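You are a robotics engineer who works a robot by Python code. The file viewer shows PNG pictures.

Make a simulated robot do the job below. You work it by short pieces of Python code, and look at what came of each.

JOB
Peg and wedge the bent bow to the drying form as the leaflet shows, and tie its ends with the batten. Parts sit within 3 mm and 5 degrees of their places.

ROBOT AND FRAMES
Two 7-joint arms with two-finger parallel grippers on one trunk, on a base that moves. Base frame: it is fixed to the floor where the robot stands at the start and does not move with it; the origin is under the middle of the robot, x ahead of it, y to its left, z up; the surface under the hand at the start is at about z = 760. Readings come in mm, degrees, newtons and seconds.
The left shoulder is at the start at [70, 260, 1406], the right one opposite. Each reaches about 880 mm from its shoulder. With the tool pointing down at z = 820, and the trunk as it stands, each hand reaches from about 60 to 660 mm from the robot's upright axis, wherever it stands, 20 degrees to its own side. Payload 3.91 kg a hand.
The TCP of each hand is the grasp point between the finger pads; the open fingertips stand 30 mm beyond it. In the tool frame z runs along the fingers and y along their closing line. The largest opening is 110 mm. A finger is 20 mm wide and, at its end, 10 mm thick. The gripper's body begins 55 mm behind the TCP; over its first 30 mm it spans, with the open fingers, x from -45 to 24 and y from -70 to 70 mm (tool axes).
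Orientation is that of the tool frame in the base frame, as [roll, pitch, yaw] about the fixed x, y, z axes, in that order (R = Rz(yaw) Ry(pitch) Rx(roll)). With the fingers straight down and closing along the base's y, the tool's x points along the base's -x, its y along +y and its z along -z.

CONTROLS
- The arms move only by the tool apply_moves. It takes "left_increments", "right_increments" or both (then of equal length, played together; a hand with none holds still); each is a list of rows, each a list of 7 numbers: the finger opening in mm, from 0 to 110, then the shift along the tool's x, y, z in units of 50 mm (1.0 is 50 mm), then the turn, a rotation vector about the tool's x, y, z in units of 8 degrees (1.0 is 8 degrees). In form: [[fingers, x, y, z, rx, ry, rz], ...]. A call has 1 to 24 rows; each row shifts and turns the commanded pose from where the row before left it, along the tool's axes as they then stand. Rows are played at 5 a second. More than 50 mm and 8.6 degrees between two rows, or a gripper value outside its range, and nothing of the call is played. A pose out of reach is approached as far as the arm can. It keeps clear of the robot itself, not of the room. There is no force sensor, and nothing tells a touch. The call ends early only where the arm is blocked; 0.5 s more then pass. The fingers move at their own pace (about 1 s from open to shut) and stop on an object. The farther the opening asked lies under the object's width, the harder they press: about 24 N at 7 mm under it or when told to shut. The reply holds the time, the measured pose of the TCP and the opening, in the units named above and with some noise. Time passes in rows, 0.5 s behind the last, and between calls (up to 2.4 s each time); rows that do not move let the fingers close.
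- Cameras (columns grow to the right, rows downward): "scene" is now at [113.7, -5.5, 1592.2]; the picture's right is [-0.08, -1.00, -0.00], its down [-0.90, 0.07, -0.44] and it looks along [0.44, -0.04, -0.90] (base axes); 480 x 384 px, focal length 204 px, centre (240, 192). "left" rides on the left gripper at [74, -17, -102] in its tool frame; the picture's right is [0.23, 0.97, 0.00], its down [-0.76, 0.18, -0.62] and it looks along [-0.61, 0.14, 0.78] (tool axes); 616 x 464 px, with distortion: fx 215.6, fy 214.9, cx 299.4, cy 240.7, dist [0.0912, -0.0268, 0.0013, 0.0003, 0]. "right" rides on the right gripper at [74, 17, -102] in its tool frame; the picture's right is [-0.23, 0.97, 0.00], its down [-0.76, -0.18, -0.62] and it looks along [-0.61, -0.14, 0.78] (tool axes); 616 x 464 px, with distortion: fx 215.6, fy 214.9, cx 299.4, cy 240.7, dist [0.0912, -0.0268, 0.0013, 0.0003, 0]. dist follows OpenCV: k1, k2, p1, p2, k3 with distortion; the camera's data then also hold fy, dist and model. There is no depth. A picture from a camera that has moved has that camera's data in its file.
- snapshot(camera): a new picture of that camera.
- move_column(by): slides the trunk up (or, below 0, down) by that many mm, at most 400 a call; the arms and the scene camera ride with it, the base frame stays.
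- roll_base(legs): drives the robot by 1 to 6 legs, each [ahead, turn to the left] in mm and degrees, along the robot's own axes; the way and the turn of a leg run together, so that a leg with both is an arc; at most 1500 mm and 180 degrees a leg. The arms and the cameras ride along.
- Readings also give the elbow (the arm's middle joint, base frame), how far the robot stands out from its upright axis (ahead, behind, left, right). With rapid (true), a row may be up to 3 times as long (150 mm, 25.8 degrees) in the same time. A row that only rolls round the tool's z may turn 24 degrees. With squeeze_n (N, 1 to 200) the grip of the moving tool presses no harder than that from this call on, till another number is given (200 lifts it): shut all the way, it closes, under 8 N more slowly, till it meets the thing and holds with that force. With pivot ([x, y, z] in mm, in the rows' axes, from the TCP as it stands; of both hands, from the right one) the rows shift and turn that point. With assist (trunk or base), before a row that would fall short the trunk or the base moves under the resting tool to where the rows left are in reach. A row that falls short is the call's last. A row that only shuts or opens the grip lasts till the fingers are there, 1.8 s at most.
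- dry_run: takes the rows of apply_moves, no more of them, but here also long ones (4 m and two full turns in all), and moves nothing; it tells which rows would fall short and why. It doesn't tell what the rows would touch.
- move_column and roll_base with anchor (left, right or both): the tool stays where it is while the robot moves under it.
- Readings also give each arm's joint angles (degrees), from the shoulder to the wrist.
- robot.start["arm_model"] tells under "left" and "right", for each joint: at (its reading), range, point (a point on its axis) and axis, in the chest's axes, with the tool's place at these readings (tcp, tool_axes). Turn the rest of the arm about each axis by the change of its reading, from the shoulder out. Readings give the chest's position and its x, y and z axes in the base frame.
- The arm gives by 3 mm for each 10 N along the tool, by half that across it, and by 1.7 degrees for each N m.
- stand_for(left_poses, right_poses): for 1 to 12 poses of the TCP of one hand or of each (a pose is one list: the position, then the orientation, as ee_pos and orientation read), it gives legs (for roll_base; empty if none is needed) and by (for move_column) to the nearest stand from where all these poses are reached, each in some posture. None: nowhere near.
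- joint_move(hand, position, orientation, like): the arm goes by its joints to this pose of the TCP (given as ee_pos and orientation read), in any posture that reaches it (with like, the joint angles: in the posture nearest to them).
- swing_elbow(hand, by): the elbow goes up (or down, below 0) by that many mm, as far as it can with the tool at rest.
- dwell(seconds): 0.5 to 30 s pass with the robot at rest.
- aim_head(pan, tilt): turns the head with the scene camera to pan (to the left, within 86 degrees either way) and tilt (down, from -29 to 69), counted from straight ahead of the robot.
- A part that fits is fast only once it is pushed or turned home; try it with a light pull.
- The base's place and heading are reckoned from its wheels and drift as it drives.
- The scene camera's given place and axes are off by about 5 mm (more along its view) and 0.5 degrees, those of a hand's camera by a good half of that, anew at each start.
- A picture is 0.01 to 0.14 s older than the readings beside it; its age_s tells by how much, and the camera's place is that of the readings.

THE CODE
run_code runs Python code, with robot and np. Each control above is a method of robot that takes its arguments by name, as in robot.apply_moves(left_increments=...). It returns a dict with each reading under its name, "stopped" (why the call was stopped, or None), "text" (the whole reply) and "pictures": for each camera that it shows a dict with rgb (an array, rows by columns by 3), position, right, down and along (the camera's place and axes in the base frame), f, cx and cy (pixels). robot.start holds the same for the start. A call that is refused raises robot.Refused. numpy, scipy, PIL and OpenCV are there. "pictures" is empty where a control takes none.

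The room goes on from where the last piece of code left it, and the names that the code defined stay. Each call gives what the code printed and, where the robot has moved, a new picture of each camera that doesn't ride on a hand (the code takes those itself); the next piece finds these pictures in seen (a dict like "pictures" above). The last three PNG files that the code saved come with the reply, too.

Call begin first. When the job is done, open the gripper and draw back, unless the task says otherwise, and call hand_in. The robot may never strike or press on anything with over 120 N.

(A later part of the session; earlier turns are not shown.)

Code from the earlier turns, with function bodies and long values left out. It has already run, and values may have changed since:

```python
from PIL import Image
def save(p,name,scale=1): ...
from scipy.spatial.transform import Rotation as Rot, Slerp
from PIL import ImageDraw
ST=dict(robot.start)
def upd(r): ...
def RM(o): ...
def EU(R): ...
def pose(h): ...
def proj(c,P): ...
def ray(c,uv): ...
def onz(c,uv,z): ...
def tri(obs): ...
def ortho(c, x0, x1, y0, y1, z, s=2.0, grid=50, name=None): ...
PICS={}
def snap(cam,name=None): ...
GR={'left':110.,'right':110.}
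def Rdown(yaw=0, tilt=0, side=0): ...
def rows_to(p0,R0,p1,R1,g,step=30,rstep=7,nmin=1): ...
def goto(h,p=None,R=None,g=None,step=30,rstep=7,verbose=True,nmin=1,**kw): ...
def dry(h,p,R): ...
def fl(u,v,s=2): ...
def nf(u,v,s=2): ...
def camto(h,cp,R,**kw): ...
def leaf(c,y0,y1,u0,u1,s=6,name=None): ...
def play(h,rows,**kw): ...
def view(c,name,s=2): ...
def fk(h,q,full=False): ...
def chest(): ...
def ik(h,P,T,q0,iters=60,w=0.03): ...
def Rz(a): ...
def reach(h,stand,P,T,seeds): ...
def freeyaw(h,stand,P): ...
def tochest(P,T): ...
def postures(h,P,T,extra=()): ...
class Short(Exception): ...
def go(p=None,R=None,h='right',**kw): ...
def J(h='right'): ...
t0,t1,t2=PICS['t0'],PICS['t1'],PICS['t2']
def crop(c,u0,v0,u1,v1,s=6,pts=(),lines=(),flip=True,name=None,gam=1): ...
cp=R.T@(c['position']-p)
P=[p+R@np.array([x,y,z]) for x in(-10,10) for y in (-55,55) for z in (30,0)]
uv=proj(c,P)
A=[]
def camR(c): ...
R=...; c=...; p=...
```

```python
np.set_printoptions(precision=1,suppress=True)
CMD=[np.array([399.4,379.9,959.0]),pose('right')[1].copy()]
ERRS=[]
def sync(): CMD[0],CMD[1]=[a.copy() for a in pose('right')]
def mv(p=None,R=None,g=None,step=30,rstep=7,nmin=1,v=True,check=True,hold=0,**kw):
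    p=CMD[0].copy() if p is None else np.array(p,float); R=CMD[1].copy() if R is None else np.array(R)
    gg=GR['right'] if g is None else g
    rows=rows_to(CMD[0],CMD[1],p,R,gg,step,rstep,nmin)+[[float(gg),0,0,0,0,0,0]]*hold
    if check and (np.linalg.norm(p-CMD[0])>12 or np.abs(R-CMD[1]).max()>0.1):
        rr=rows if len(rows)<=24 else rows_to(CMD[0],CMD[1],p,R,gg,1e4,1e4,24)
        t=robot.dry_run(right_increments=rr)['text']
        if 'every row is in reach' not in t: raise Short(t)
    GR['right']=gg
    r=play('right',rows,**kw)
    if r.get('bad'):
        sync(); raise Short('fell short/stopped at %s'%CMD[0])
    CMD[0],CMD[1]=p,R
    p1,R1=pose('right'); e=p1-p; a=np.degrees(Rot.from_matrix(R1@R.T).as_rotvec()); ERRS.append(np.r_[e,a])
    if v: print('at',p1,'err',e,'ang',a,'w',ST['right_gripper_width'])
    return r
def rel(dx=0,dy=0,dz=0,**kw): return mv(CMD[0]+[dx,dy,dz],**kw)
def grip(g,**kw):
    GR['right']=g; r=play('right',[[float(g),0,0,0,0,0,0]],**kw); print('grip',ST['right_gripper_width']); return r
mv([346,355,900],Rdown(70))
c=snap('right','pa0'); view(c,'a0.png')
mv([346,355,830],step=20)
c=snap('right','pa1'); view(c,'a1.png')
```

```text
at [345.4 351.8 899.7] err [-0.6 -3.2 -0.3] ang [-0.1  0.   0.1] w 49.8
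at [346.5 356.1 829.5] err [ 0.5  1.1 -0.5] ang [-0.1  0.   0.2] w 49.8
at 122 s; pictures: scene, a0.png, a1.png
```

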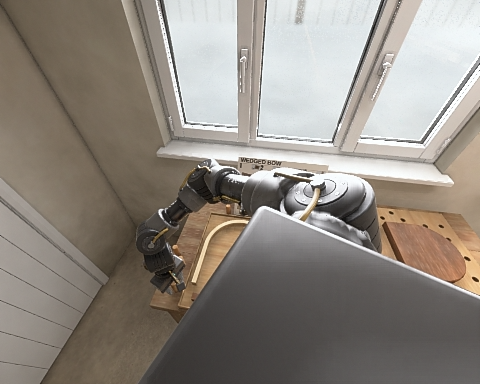

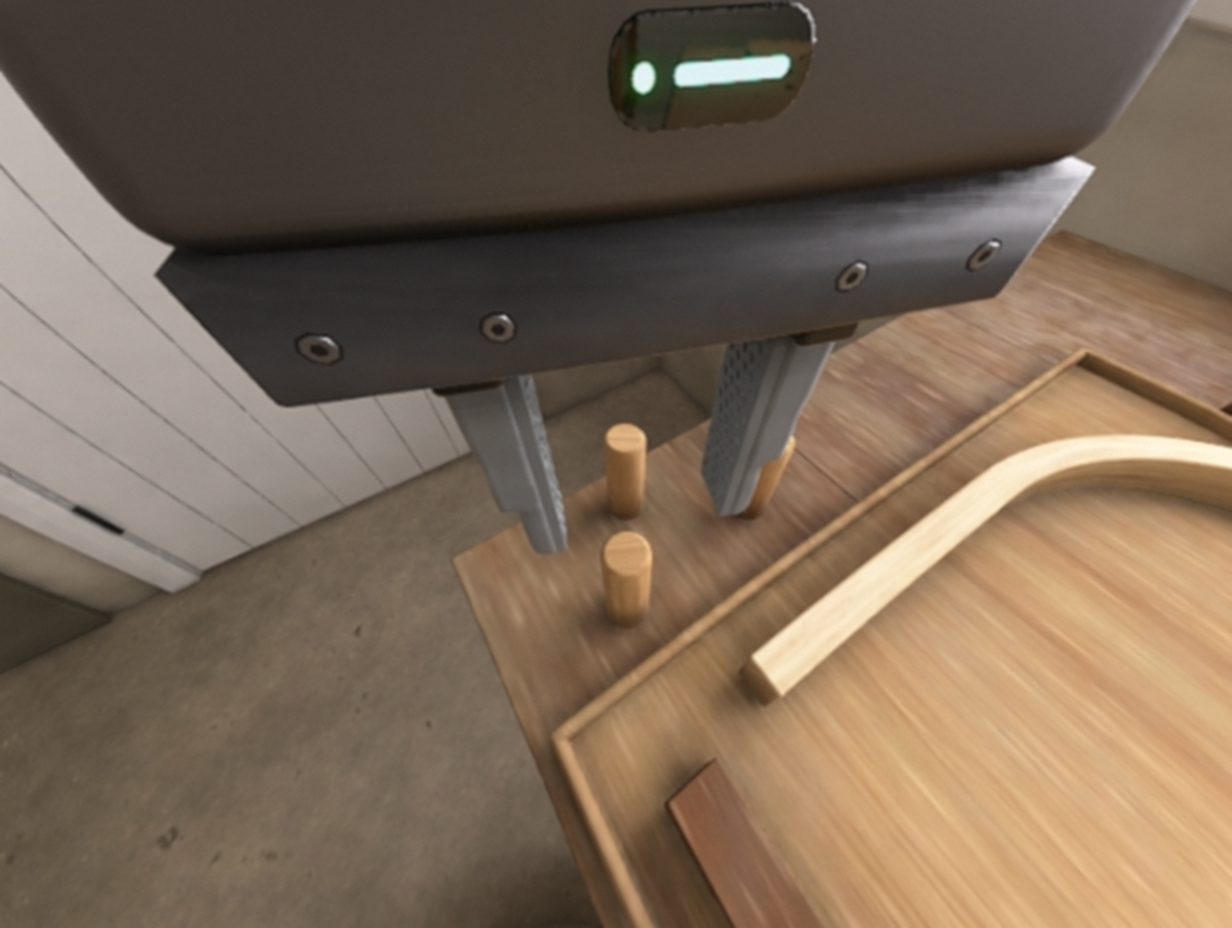

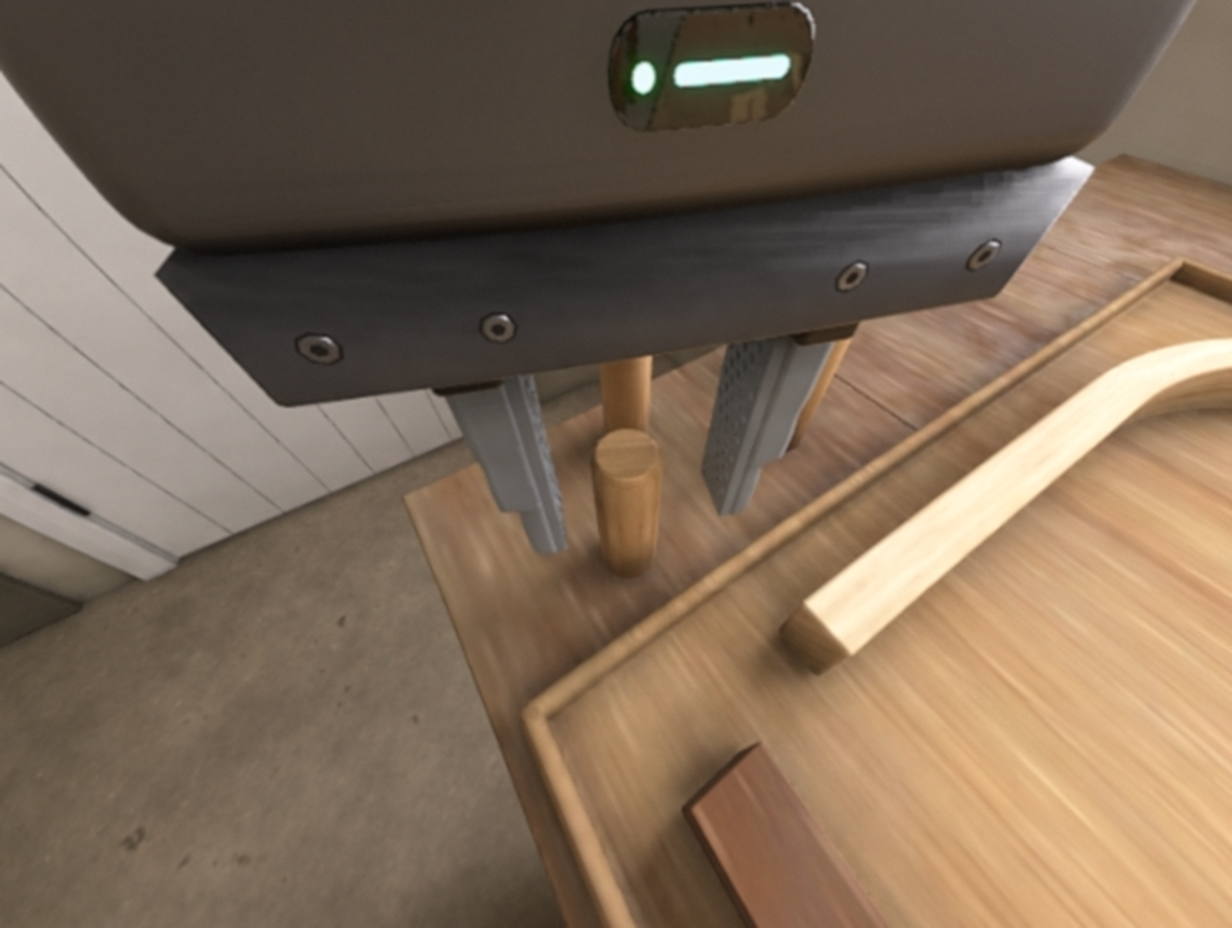

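```python
def trel(x=0,y=0,z=0,**kw): return mv(CMD[0]+CMD[1]@np.array([x,y,z],float),**kw)
trel(y=2)
c=snap('right','pa2')
grip(0,squeeze_n=15)
c=snap('right','pa3'); 
rel(dz=110,step=25)
c2=snap('right','pa4')
def strip(ims,name):
    H=max(i.height for i in ims); W=sum(i.width for i in ims); O=Image.new('RGB',(W,H)); x=0
    for i in ims: O.paste(i,(x,0)); x+=i.width
    O.save(name)
strip([crop(PICS[k],240,140,370,290,4) for k in('pa2','pa3','pa4')],'a0.png')
```

```text
at [343.  354.9 829.7] err [-1.1 -0.8 -0.3] ang [-0.1  0.   0.2] w 49.8
grip 21.3
at [344.4 355.  939.9] err [ 0.3 -0.7 -0.1] ang [-0.  -0.1  0.2] w 21.3
at 125 s; pictures: scene, a0.png
```

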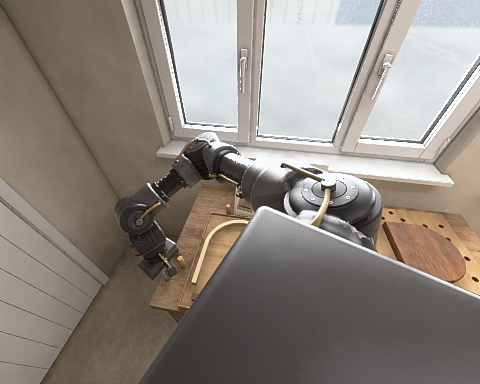

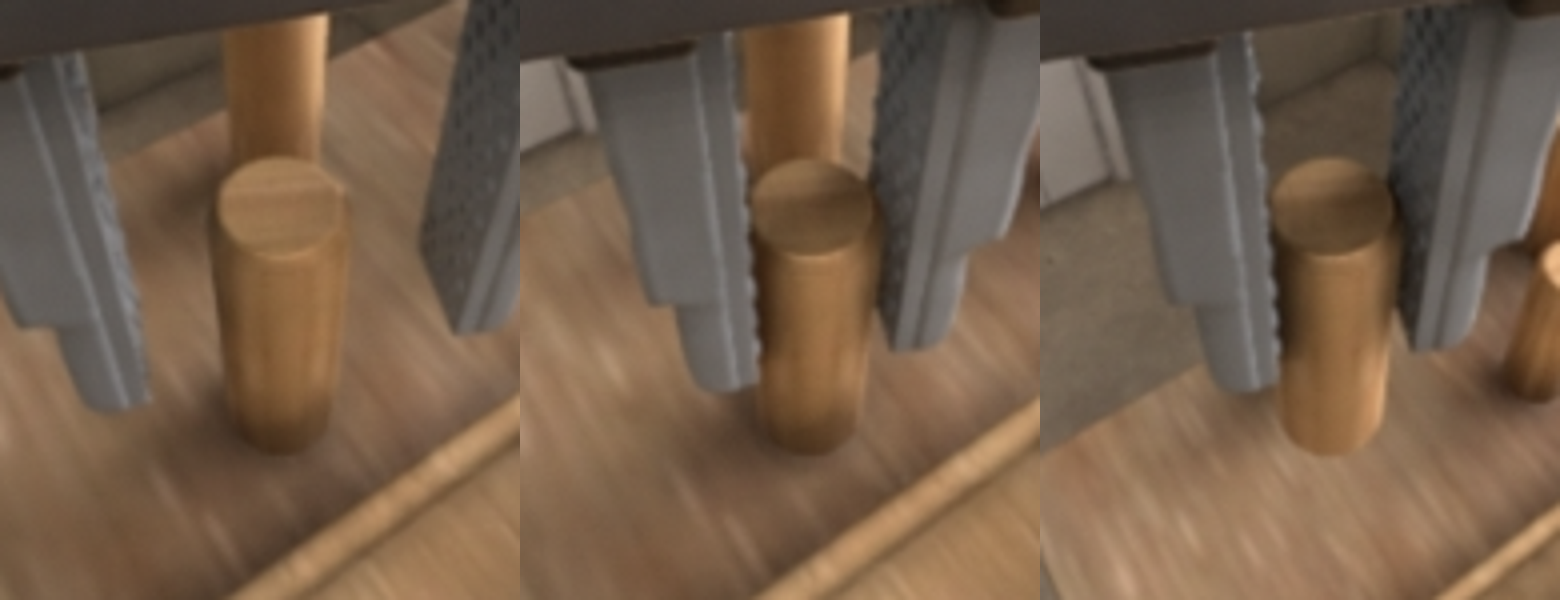

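```python
mv([560,120,950],Rdown(60),step=40); J()
mv([680,-330,960],Rdown(20),step=40); J()
c=snap('right','st0'); view(c,'a0.png')
ortho(c,450,850,-480,-180,760,3,name='a1.png')
```

```text
at [560.1 119.2 948.6] err [ 0.1 -0.8 -1.4] ang [-0.2  0.4 -0.1] w 21.3
joints [63.9, 79.7, -101.0, 117.3, -58.3, -19.7, 132.6] elbow [643.0, -63.8, 1337.8] chest z 1384.3
at [ 681.  -327.5  958.6] err [ 1.   2.5 -1.4] ang [-0.2 -0.2  0.3] w 21.3
joints [67.9, 116.0, -144.8, 79.8, -15.8, 19.3, 112.8] elbow [545.0, -279.0, 1422.0] chest z 1388.1
at 131 s; pictures: scene, a0.png, a1.png
```

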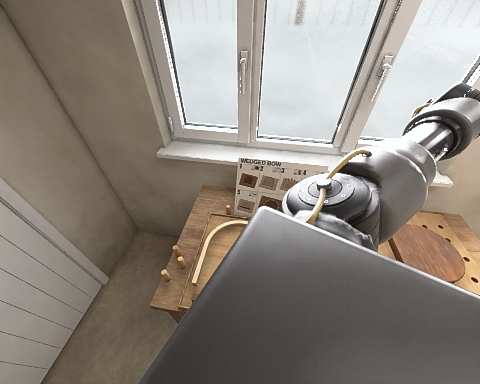

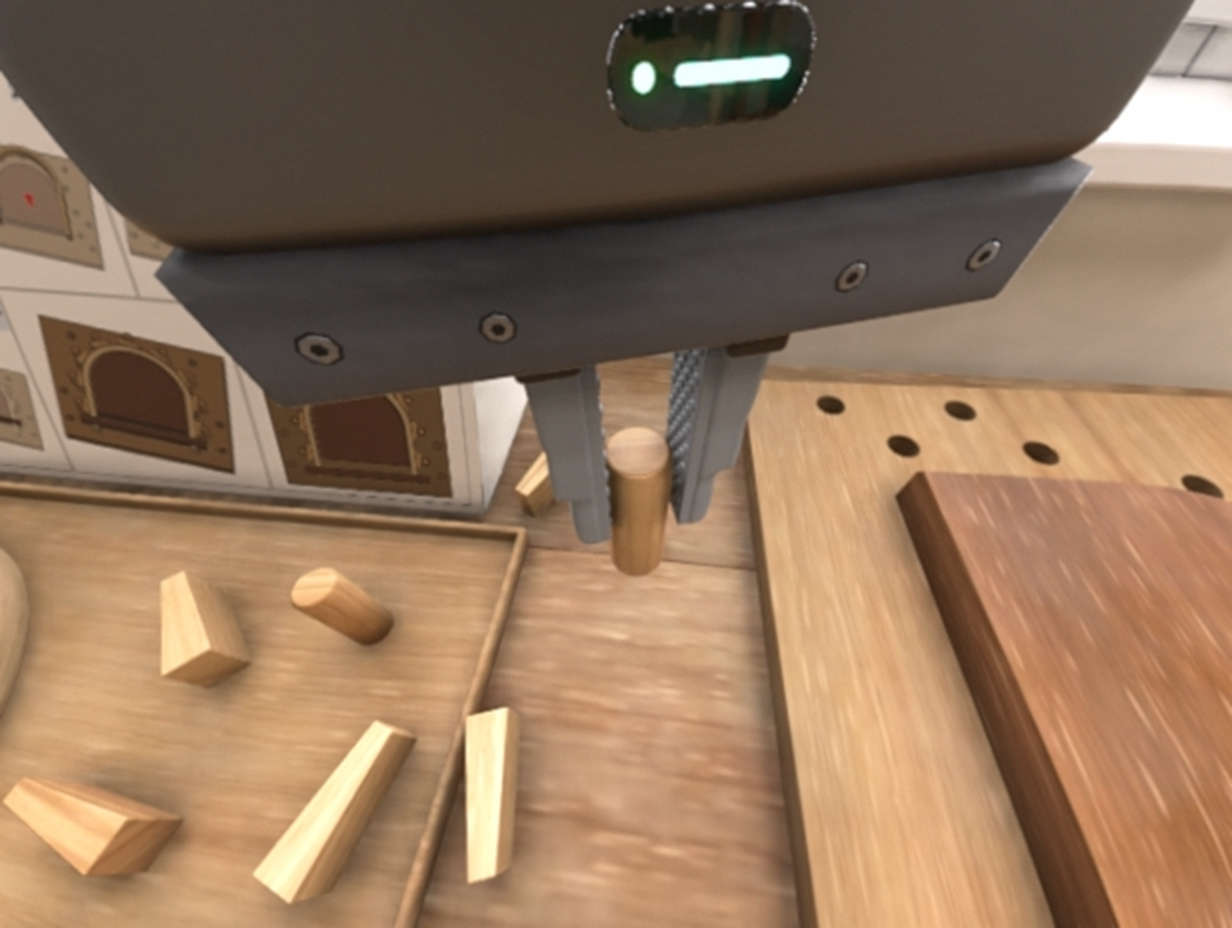

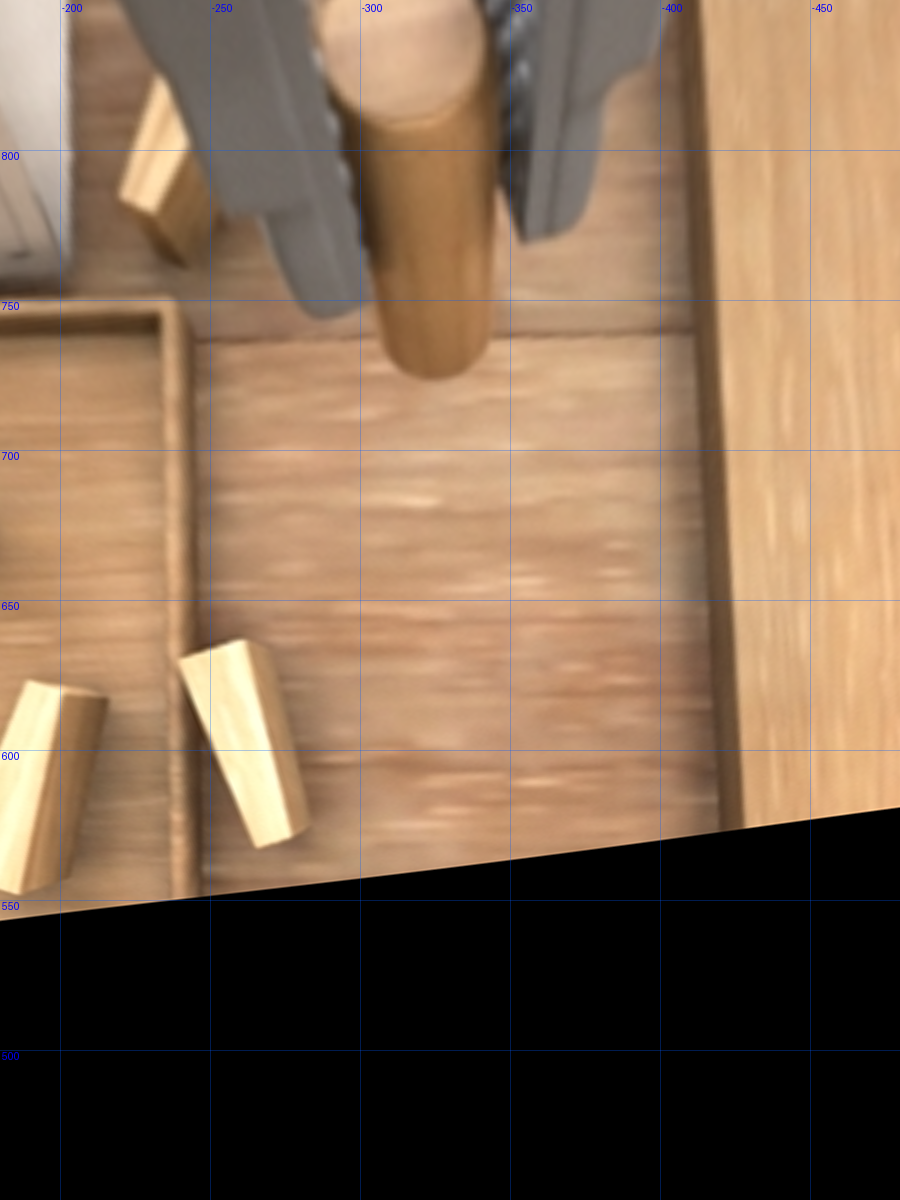

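```python
def put_peg(x,y,yaw,z=829.5):
    mv([x,y,860],Rdown(yaw),step=35,v=False); J()
    mv([x,y,z+6],step=12,v=False,hold=1)
    mv([x,y,z],step=3,hold=1)
    grip(30); grip(50)
    c=snap('right'); 
    rel(dz=60,step=20,v=False); c2=snap('right')
    rel(dz=60,v=False)
    return c,c2
a,b=put_peg(735,-335,20)
strip([crop(k,220,120,390,290,4) for k in(a,b)],'a0.png')
```

```text
Traceback (most recent call last):
  File "code30", line 11, in <module>
    a,b=put_peg(735,-335,20)
        ~~~~~~~^^^^^^^^^^^^^
  File "code30", line 3, in put_peg
    mv([x,y,860],Rdown(yaw),step=35,v=False); J()
    ~~^^^^^^^^^^^^^^^^^^^^^^^^^^^^^^^^^^^^^^
  File "code27", line 13, in mv
    if 'every row is in reach' not in t: raise Short(t)
                                         ^^^^^^^^^^^^^^
Short: right hand would fall short: row 4 (row 4: joint 3 at its end (1 is at the shoulder); short by 7.0 mm and 0.0 degrees; another posture of the arm reaches the last pose; with assist the robot looks for a place from which the rows are in reach)
at 131 s; pictures: scene
```

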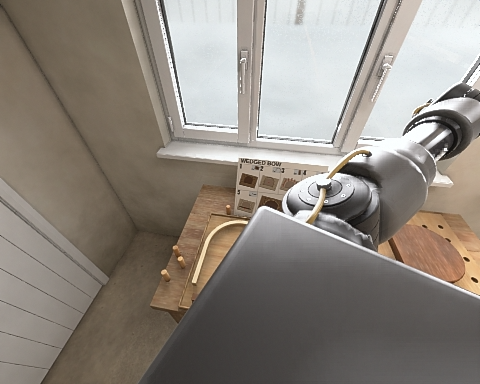

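```python
print([(int(m),q.round()) for m,q in postures('right',CMD[0],CMD[1])])
r=upd(robot.swing_elbow(hand='right',by=-80)); print(r['text'])
```

```text
[(16, array([  94.,  130., -128.,   74.,  -56.,    6.,   87.])), (5, array([  -9.,   28.,  112.,   81.,   -5., -110.,  -53.])), (4, array([ -12.,   28.,  105.,   80.,   13., -110.,  -65.]))]
time: 132.3
left_ee_pos: [-142.5, 504.4, 1096.6]
left_orientation: [-179.9, 12.2, -109.6]
left_gripper_width: 109.9
left_joint angles: [103.4, 48.0, -116.8, 133.6, -69.9, -16.9, 172.5]
left_elbow: [-378.0, 494.9, 1432.6]
right_ee_pos: [681.8, -329.7, 957.3]
right_orientation: [-179.9, 0.0, -159.7]
right_gripper_width: 21.3
right_joint angles: [96.5, 131.0, -125.7, 72.9, -59.3, 4.5, 84.3]
right_elbow: [475.5, -335.5, 1339.5]
trunk travel left (down, up): [-895.0, 45.0]
robot x, y, heading: [2.9, 2.3, 70.3]
stands out: [457.0, 284.0, 600.0, 808.0]
chest position: [-0.6, -1.2, 1385.7]
chest axes: [[0.3371, 0.9415, -0.0001], [-0.9415, 0.3371, 0.0002], [0.0002, 0.0, 1.0]]
head pan, tilt: [-60.0, 45.1]
at 132 s; pictures: scene
```

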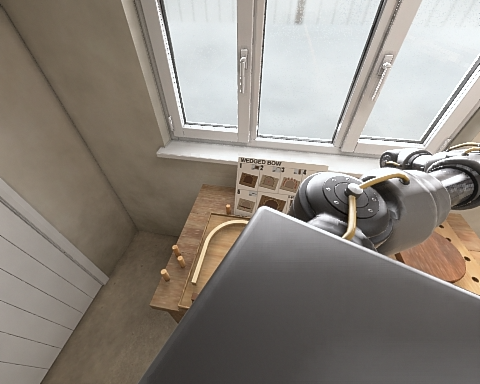

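```python
def trim(n=2,k=1.0,ang=True):
    e=np.mean(ERRS[-n:],0)*k
    CMD[0]=CMD[0]+e[:3]
    if ang: CMD[1]=Rot.from_rotvec(np.radians(e[3:])).as_matrix()@CMD[1]
    for i in range(1,min(len(ERRS),6)+1): ERRS[-i]=ERRS[-i]-np.r_[e[:3],e[3:] if ang else np.zeros(3)]
def put_peg(x,y,yaw,z=829.5):
    R=Rdown(yaw)
    mv([x,y,865],R,step=35,v=False); J()
    mv([x,y,z+14],R,step=12,v=False,hold=1)
    mv([x,y,z+6],R,step=4,v=False,hold=1); trim()
    mv([x,y,z],R,step=3,hold=1)
    grip(30); grip(50)
    c=snap('right'); 
    rel(dz=60,step=20,v=False); c2=snap('right')
    rel(dz=60,v=False)
    return c,c2
a,b=put_peg(735,-335,20)
strip([crop(k,220,120,390,290,4) for k in(a,b)],'a0.png')
```

```text
NOTE ['right hand out of reach, approached as far as the arm can: row 4 (row 4: joint 3 at its end (1 is at the shoulder); short by 5.0 mm and 0.0 degrees)']
Traceback (most recent call last):
  File "code32", line 18, in <module>
    a,b=put_peg(735,-335,20)
        ~~~~~~~^^^^^^^^^^^^^
  File "code32", line 9, in put_peg
    mv([x,y,865],R,step=35,v=False); J()
    ~~^^^^^^^^^^^^^^^^^^^^^^^^^^^^^
  File "code27", line 17, in mv
    sync(); raise Short('fell short/stopped at %s'%CMD[0])
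            ^^^^^^^^^^^^^^^^^^^^^^^^^^^^^^^^^^^^^^^^^^^^^^
Short: fell short/stopped at [ 734.  -335.8  867.8]
at 134 s; pictures: scene
```

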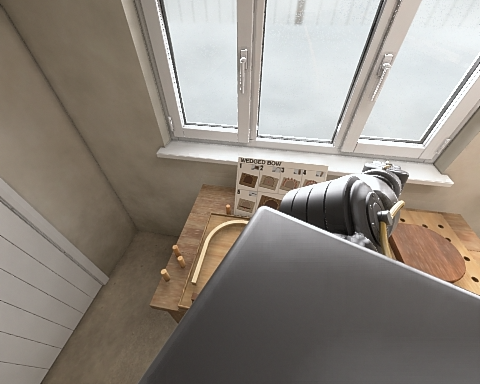

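```python
J()
for dz in (0,-60,-120):
    P=np.array([735,-335,830-dz])
    print(dz,[(int(m),q.round()) for m,q in postures('right',P,Rdown(20),extra=[[-20,80,-40,70,0,-20,100],[0,70,0,70,-60,-40,100]])])
```

```text
joints [139.2, 120.9, -146.8, 18.3, -64.5, 3.3, 50.0] elbow [549.8, -227.3, 1231.8] chest z 1385.7
0 [(32, array([-31.,  69., -76.,  35.,  22.,  35., 148.])), (30, array([-19.,  40., 107.,  33., -27., -74., -26.])), (21, array([-36.,  62., -15.,  23., -40.,  32.,  84.])), (13, array([153., 133., -83.,  17., -44., -58.,  -6.]))]
-60 [(34, array([-32.,  80., -90.,  50.,  36.,  26., 158.])), (23, array([-11.,  35., 109.,  55., -10., -92., -46.])), (16, array([-49.,  57.,  46.,  29., -68.,  -3.,  54.])), (13, array([ 135.,  125., -122.,   24.,  -71.,  -16.,   44.])), (13, array([-44.,  55.,  60.,  24., -71., -18.,  43.])), (13, array([140., 129., -99.,  24., -71., -40.,  30.]))]
-120 [(35, array([ -31.,   89., -100.,   59.,   45.,   22.,  161.])), (14, array([ 112.,  124., -125.,   48.,  -70.,    1.,   68.])), (12, array([ -11.,   36.,  106.,   65.,    5., -103.,  -57.])), (12, array([ -10.,   37.,  116.,   63.,  -27., -103.,  -33.])), (3, array([-55.,  52.,  72.,  40., -80., -21.,  54.]))]
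at 134 s; pictures: none, as the robot has not moved
```

```python
mv([725,-330,885],Rdown(20))
r=upd(robot.move_column(by=-90,anchor='right')); J(); print(pose('right')[0],r['stopped'],ST['left_ee_pos'])
sync()
a,b=put_peg(735,-335,20)
strip([crop(k,220,120,390,290,4) for k in(a,b)],'a0.png')
```

```text
at [ 724.3 -328.9  884.4] err [-0.7  1.1 -0.6] ang [ 0.2  0.4 -0.3] w 21.3
joints [114.3, 129.1, -109.9, 53.5, -80.8, -11.5, 66.8] elbow [494.9, -307.6, 1195.3] chest z 1293.6
[ 724.3 -329.2  884.8] None [-142.6, 503.3, 1006.0]
joints [116.4, 126.0, -117.8, 46.1, -75.0, -7.0, 63.1] elbow [514.4, -291.4, 1192.9] chest z 1295.9
at [ 734.5 -335.4  829. ] err [-0.5 -0.4 -0.5] ang [0.3 0.2 0.1] w 21.3
grip 29.8
grip 50.2
at 145 s; pictures: scene, a0.png
```

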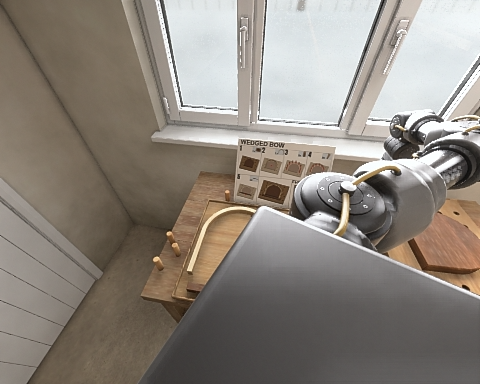

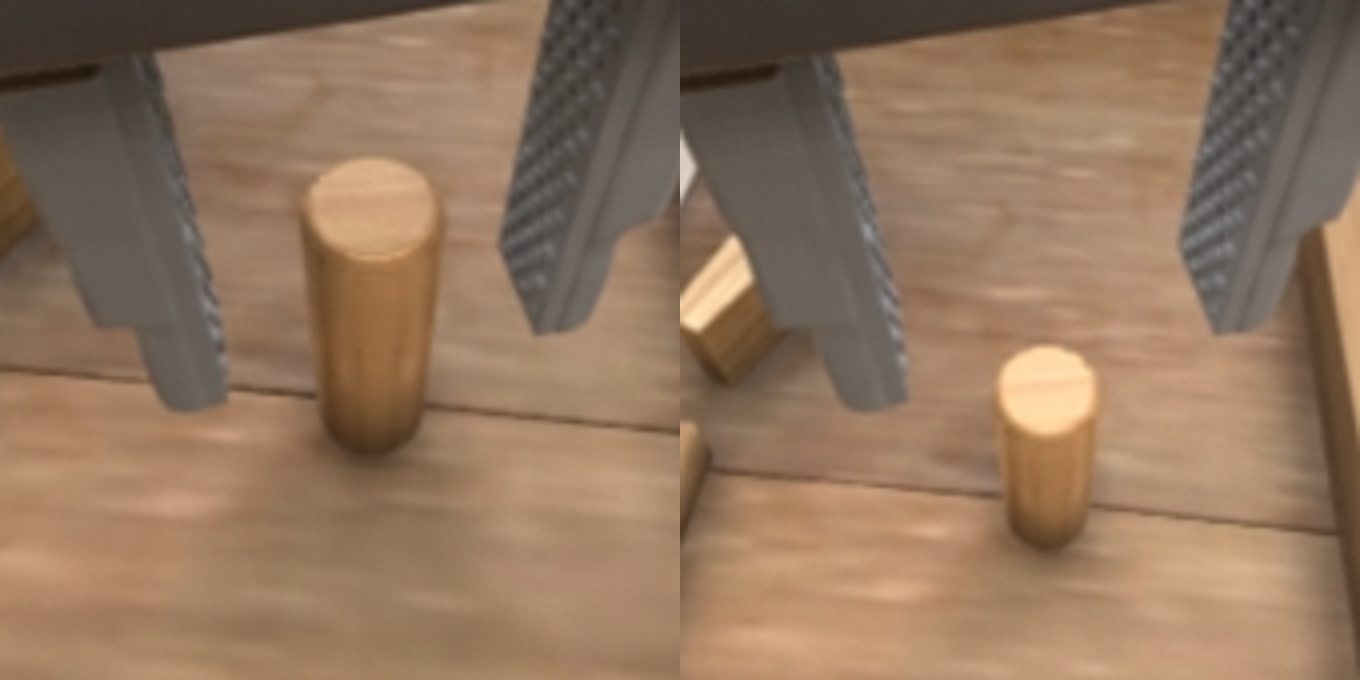

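```python
def pick_peg(x,y,yaw,z=830):
    R=Rdown(yaw)
    mv([x,y,900],R,g=50,step=35,v=False,hold=1)
    mv([x,y,868],R,step=16,v=False,hold=1); trim()
    c0=snap('right')
    mv([x,y,z],R,step=15,hold=1)
    c1=snap('right')
    return c0,c1
def close_lift(dz=100,f=15):
    grip(0,squeeze_n=f); rel(dz=dz,step=25,v=False); return snap('right')
def show(cs,name='a0.png',box=(220,120,390,290),s=3): strip([crop(k,*box,s) for k in cs],name)
mv([640,-150,940],Rdown(40),step=40); J()
mv([560,200,930],Rdown(70),step=40); J()
a,b=pick_peg(376,411,80); J()
show([a,b])
```

```text
at [ 638.8 -150.2  941.4] err [-1.2 -0.2  1.4] ang [ 0.1  0.1 -0.1] w 50.2
joints [82.3, 126.4, -106.1, 113.9, -67.6, -4.5, 106.2] elbow [503.0, -318.0, 1297.6] chest z 1280.5
at [560.1 201.  932.2] err [0.1 1.  2.2] ang [0.3 0.1 0.2] w 50.2
joints [82.2, 72.3, -101.1, 117.3, -74.3, -10.5, 133.9] elbow [643.9, -6.5, 1265.1] chest z 1289.6
at [375.9 410.9 830.1] err [-0.1 -0.1  0.1] ang [-0.4  0.1 -0.5] w 50.2
joints [77.4, 25.8, -109.3, 86.9, -64.8, -9.8, 141.5] elbow [517.5, 253.9, 1197.6] chest z 1287.0
at 153 s; pictures: scene, a0.png
```

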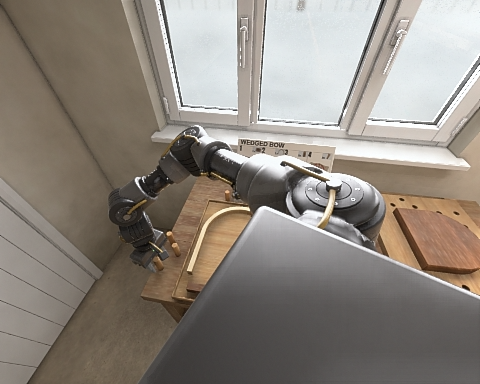

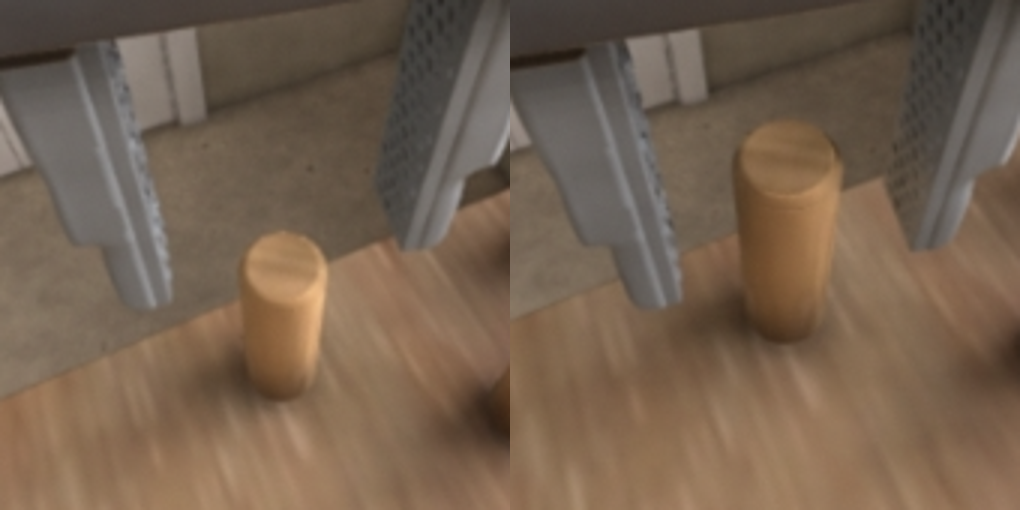

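```python
def over():
    mv([560,200,930],Rdown(70),step=40,v=False); mv([640,-120,930],Rdown(40),step=40,v=False); J()
def back():
    mv([640,-120,935],Rdown(40),step=40,v=False); mv([560,200,930],Rdown(70),step=40,v=False); J()
c=close_lift(); over()
mv([680,-295,930],Rdown(20),v=False)
a,b=put_peg(680,-295,20)
back()
d,e=pick_peg(440,370,80); J()
show([c,b,e])
```

```text
grip 21.2
joints [82.4, 122.6, -107.1, 115.6, -67.0, -6.4, 111.4] elbow [522.3, -304.3, 1292.6] chest z 1277.3
joints [93.6, 129.9, -126.0, 81.5, -56.8, 1.8, 93.3] elbow [482.4, -332.5, 1258.6] chest z 1292.6
at [ 678.6 -296.5  830. ] err [-1.4 -1.5  0.5] ang [ 0.5 -0.   0. ] w 21.2
grip 30.2
grip 49.9
joints [82.6, 72.1, -104.2, 116.5, -71.4, -11.7, 133.2] elbow [644.1, -6.7, 1275.8] chest z 1303.5
at [440.2 370.7 831.1] err [0.2 0.7 1.1] ang [ 0.   0.1 -0.2] w 49.9
joints [74.0, 36.9, -104.5, 90.9, -65.8, -13.2, 133.4] elbow [563.5, 196.8, 1194.2] chest z 1292.9
at 178 s; pictures: scene, a0.png
```

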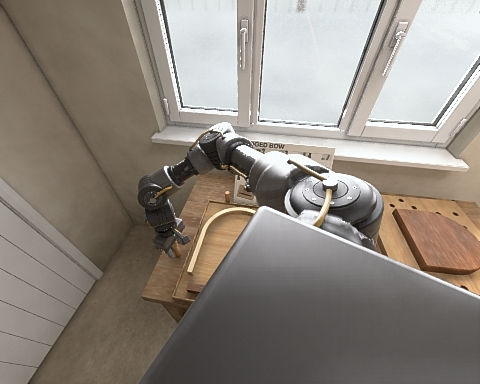

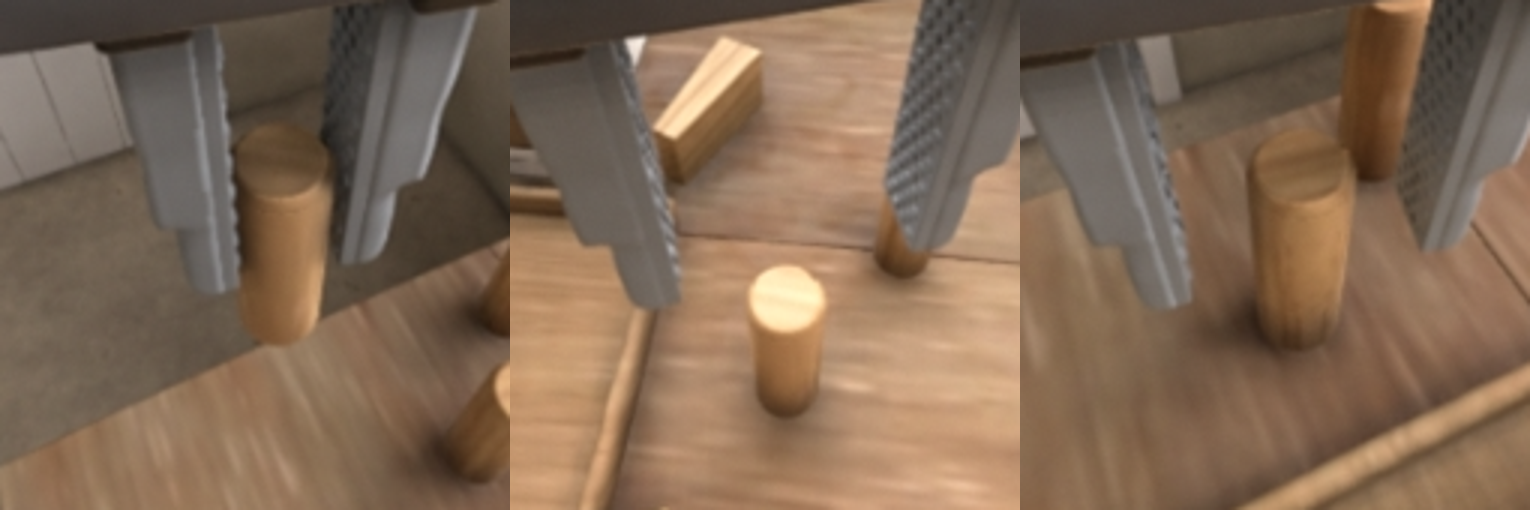

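```python
trel(x=1.5,z=0.5)
c=close_lift(); over()
mv([655,-360,930],Rdown(20),v=False)
a,b=put_peg(655,-360,20)
back()
d,e=pick_peg(483.3,411,80); J()
show([c,b,e])
```

```text
at [437.4 368.7 829.2] err [-2.3  0.2 -0.3] ang [ 0.   0.1 -0.2] w 49.9
grip 21.0
joints [82.2, 120.6, -111.7, 113.8, -62.3, -7.8, 111.1] elbow [532.9, -294.8, 1311.6] chest z 1300.9
joints [90.9, 133.1, -130.8, 75.9, -50.4, 8.0, 86.6] elbow [461.5, -347.6, 1280.2] chest z 1301.5
at [ 654.1 -360.6  830.3] err [-0.9 -0.6  0.8] ang [0.2 0.2 0.2] w 21.0
grip 30.2
grip 50.1
joints [80.4, 72.3, -99.9, 117.6, -74.1, -10.9, 134.1] elbow [648.4, -7.0, 1260.7] chest z 1294.0
at [483.2 411.5 830. ] err [-0.1  0.5  0. ] ang [ 0.2 -0.  -0.2] w 50.1
joints [75.7, 34.1, -106.2, 76.5, -63.7, -6.1, 123.2] elbow [553.9, 214.8, 1202.3] chest z 1293.0
at 204 s; pictures: scene, a0.png
```

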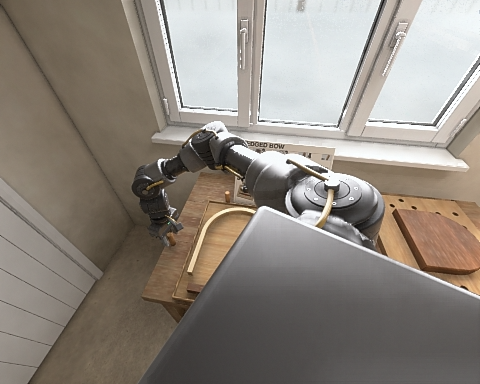

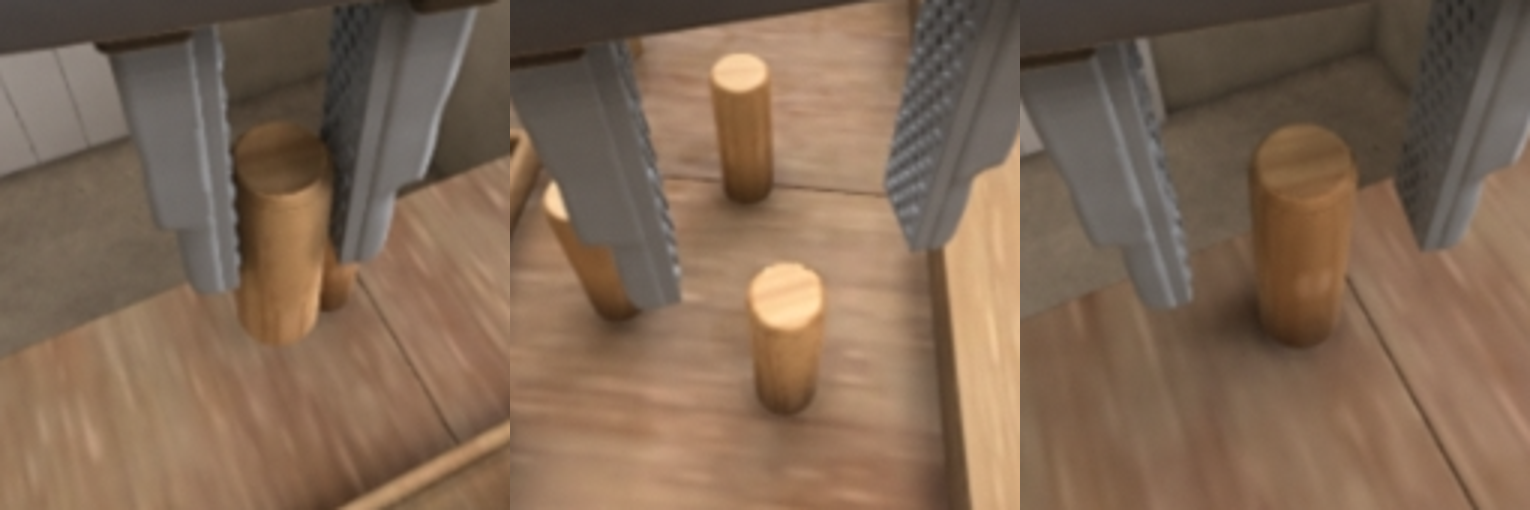

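```python
c=close_lift(); over()
mv([585,-350,930],Rdown(20),v=False)
a,b=put_peg(585,-350,20)
back()
mv([690,270,930],Rdown(20)); J()
c1=snap('right','pe0')
mv([740,270,930],Rdown(10)); J()
c2=snap('right','pe1')
show([c,b]); view(c1,'a1.png'); view(c2,'a2.png')
```

```text
grip 21.0
joints [83.4, 122.0, -110.1, 114.4, -64.8, -7.2, 110.7] elbow [529.0, -300.6, 1298.1] chest z 1288.4
joints [83.4, 140.0, -133.4, 92.9, -42.2, 2.9, 92.3] elbow [420.9, -368.8, 1302.2] chest z 1291.6
at [ 586.3 -348.9  830.9] err [1.3 1.1 1.4] ang [-0.   0.1  0.1] w 20.9
grip 29.8
grip 50.0
joints [74.2, 72.5, -91.0, 116.8, -77.6, -11.4, 133.8] elbow [647.4, -10.3, 1252.4] chest z 1291.8
at [691.5 269.3 932.1] err [ 1.5 -0.7  2.1] ang [-0.  -0.  -0.5] w 50.0
joints [76.5, 63.8, -88.5, 76.7, -78.2, -3.3, 153.2] elbow [638.3, 46.8, 1249.1] chest z 1292.1
at [741.2 270.  931.2] err [1.2 0.  1.2] ang [ 0.1 -0.4 -0.1] w 50.0
joints [77.2, 61.1, -88.7, 61.2, -78.1, -0.8, 150.4] elbow [636.4, 65.3, 1246.5] chest z 1292.1
at 230 s; pictures: scene, a0.png, a1.png, a2.png
```

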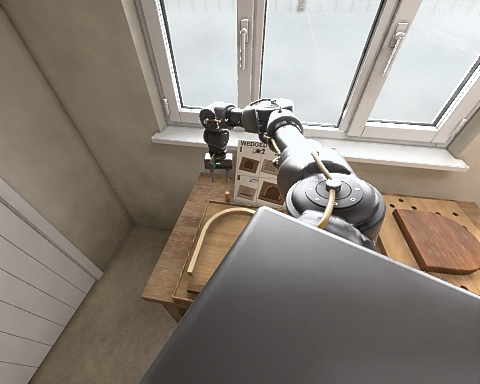

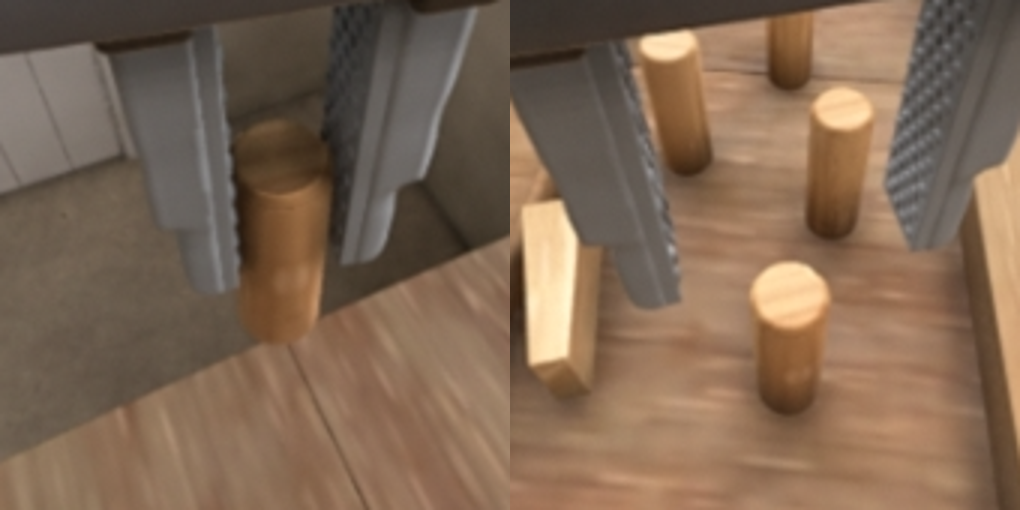

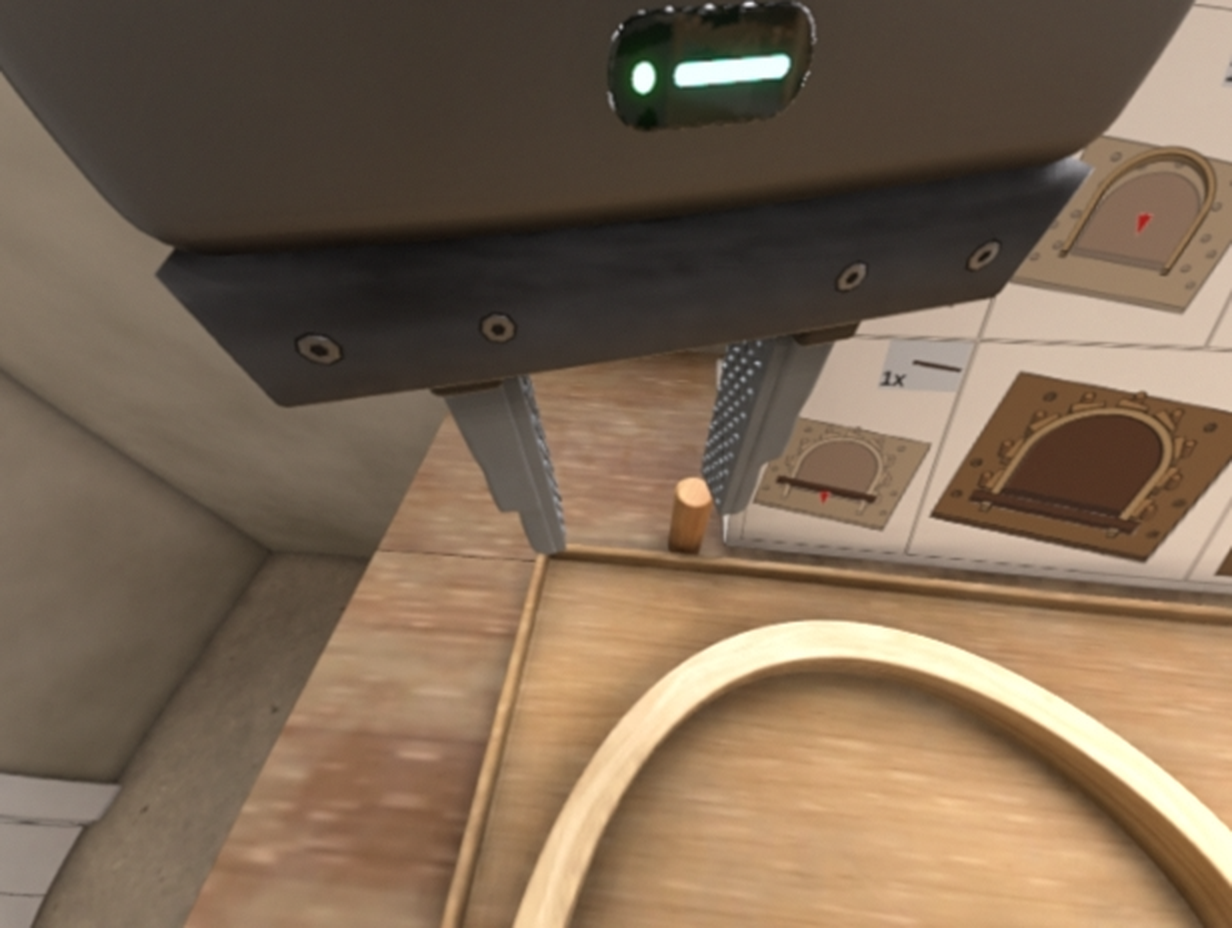

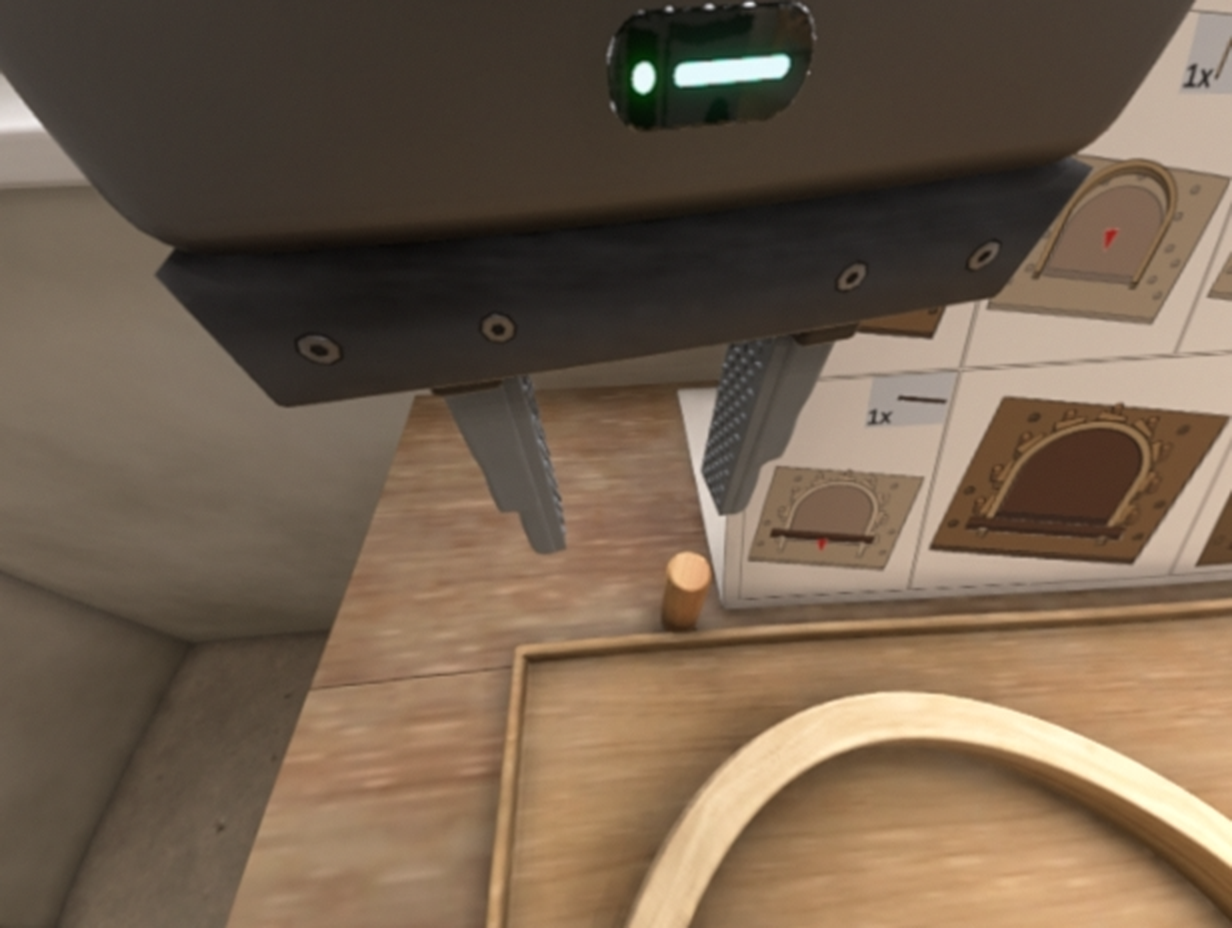

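```python
c=PICS['pa3']; p,R=c['tcp']; d=R.T@(onz(c,[389.5-93.5,289.5-52.5],p[2])[0]-p); print(d)
for k,uv in(('pe0',(693,490)),('pe1',(689,570))):
    c=PICS[k]; print(onz(c,fl(*uv),830)[0]-c['tcp'][1]@d, 'leaflet corner',onz(c,fl(726,545) if k=='pe0' else fl(724,607),762))
P=onz(c,fl(689,570),830)[0]-c['tcp'][1]@d
a,b=pick_peg(P[0],P[1],0); J()
view(b,'a0.png')
```

```text
[-3.9 -2.7 -0. ]
[745.1 241.8 830. ] leaflet corner [[752.5 211.  762. ]]
[744.9 242.4 830. ] leaflet corner [[752.9 211.5 762. ]]
at [744.3 243.  829.9] err [-0.6  0.6 -0.1] ang [ 0.4 -0.1 -0.3] w 50.0
joints [64.7, 58.8, -90.3, 54.3, -64.0, 2.1, 156.6] elbow [627.2, 65.2, 1196.2] chest z 1292.7
at 233 s; pictures: scene, a0.png
```

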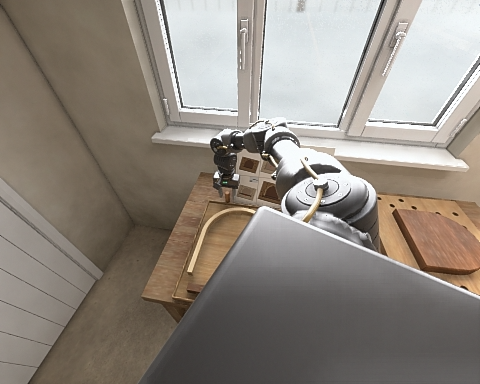

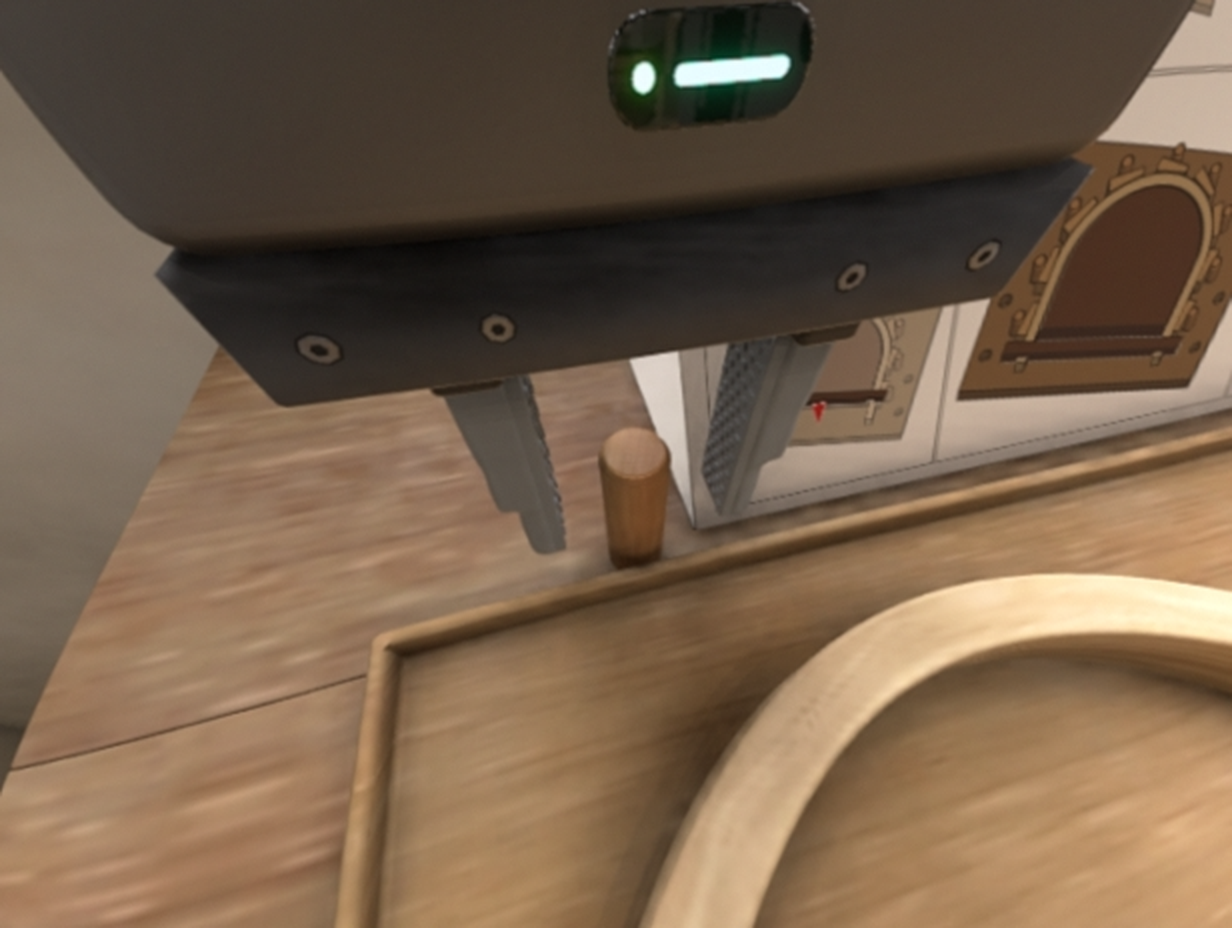

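```python
c=close_lift()
mv([640,100,930],Rdown(30),step=40,v=False);mv([640,-120,930],Rdown(40),step=40,v=False); J()
mv([530,-295,930],Rdown(20),v=False)
a,b=put_peg(530,-295,20)
mv([640,-120,935],Rdown(40),step=40,v=False)
mv([585,90,920],Rdown(60),step=40); J()
c2=snap('right','pf0')
show([c,b,c2])
```

```text
grip 21.2
joints [58.5, 116.9, -105.9, 114.3, -43.8, -3.6, 114.2] elbow [556.7, -258.5, 1366.7] chest z 1296.4
joints [75.5, 135.9, -142.4, 108.8, -26.9, -6.1, 103.8] elbow [444.1, -356.6, 1336.5] chest z 1297.6
at [ 529.7 -295.2  831.9] err [-0.3 -0.2  2.4] ang [-0.  -0.2 -0. ] w 21.2
grip 30.2
grip 50.3
at [584.5  90.6 919.1] err [-0.5  0.6 -0.9] ang [-0.1 -0.  -0.3] w 50.3
joints [51.8, 89.0, -77.5, 122.6, -68.4, -14.0, 131.4] elbow [638.5, -119.1, 1276.9] chest z 1293.8
at 252 s; pictures: scene, a0.png
```

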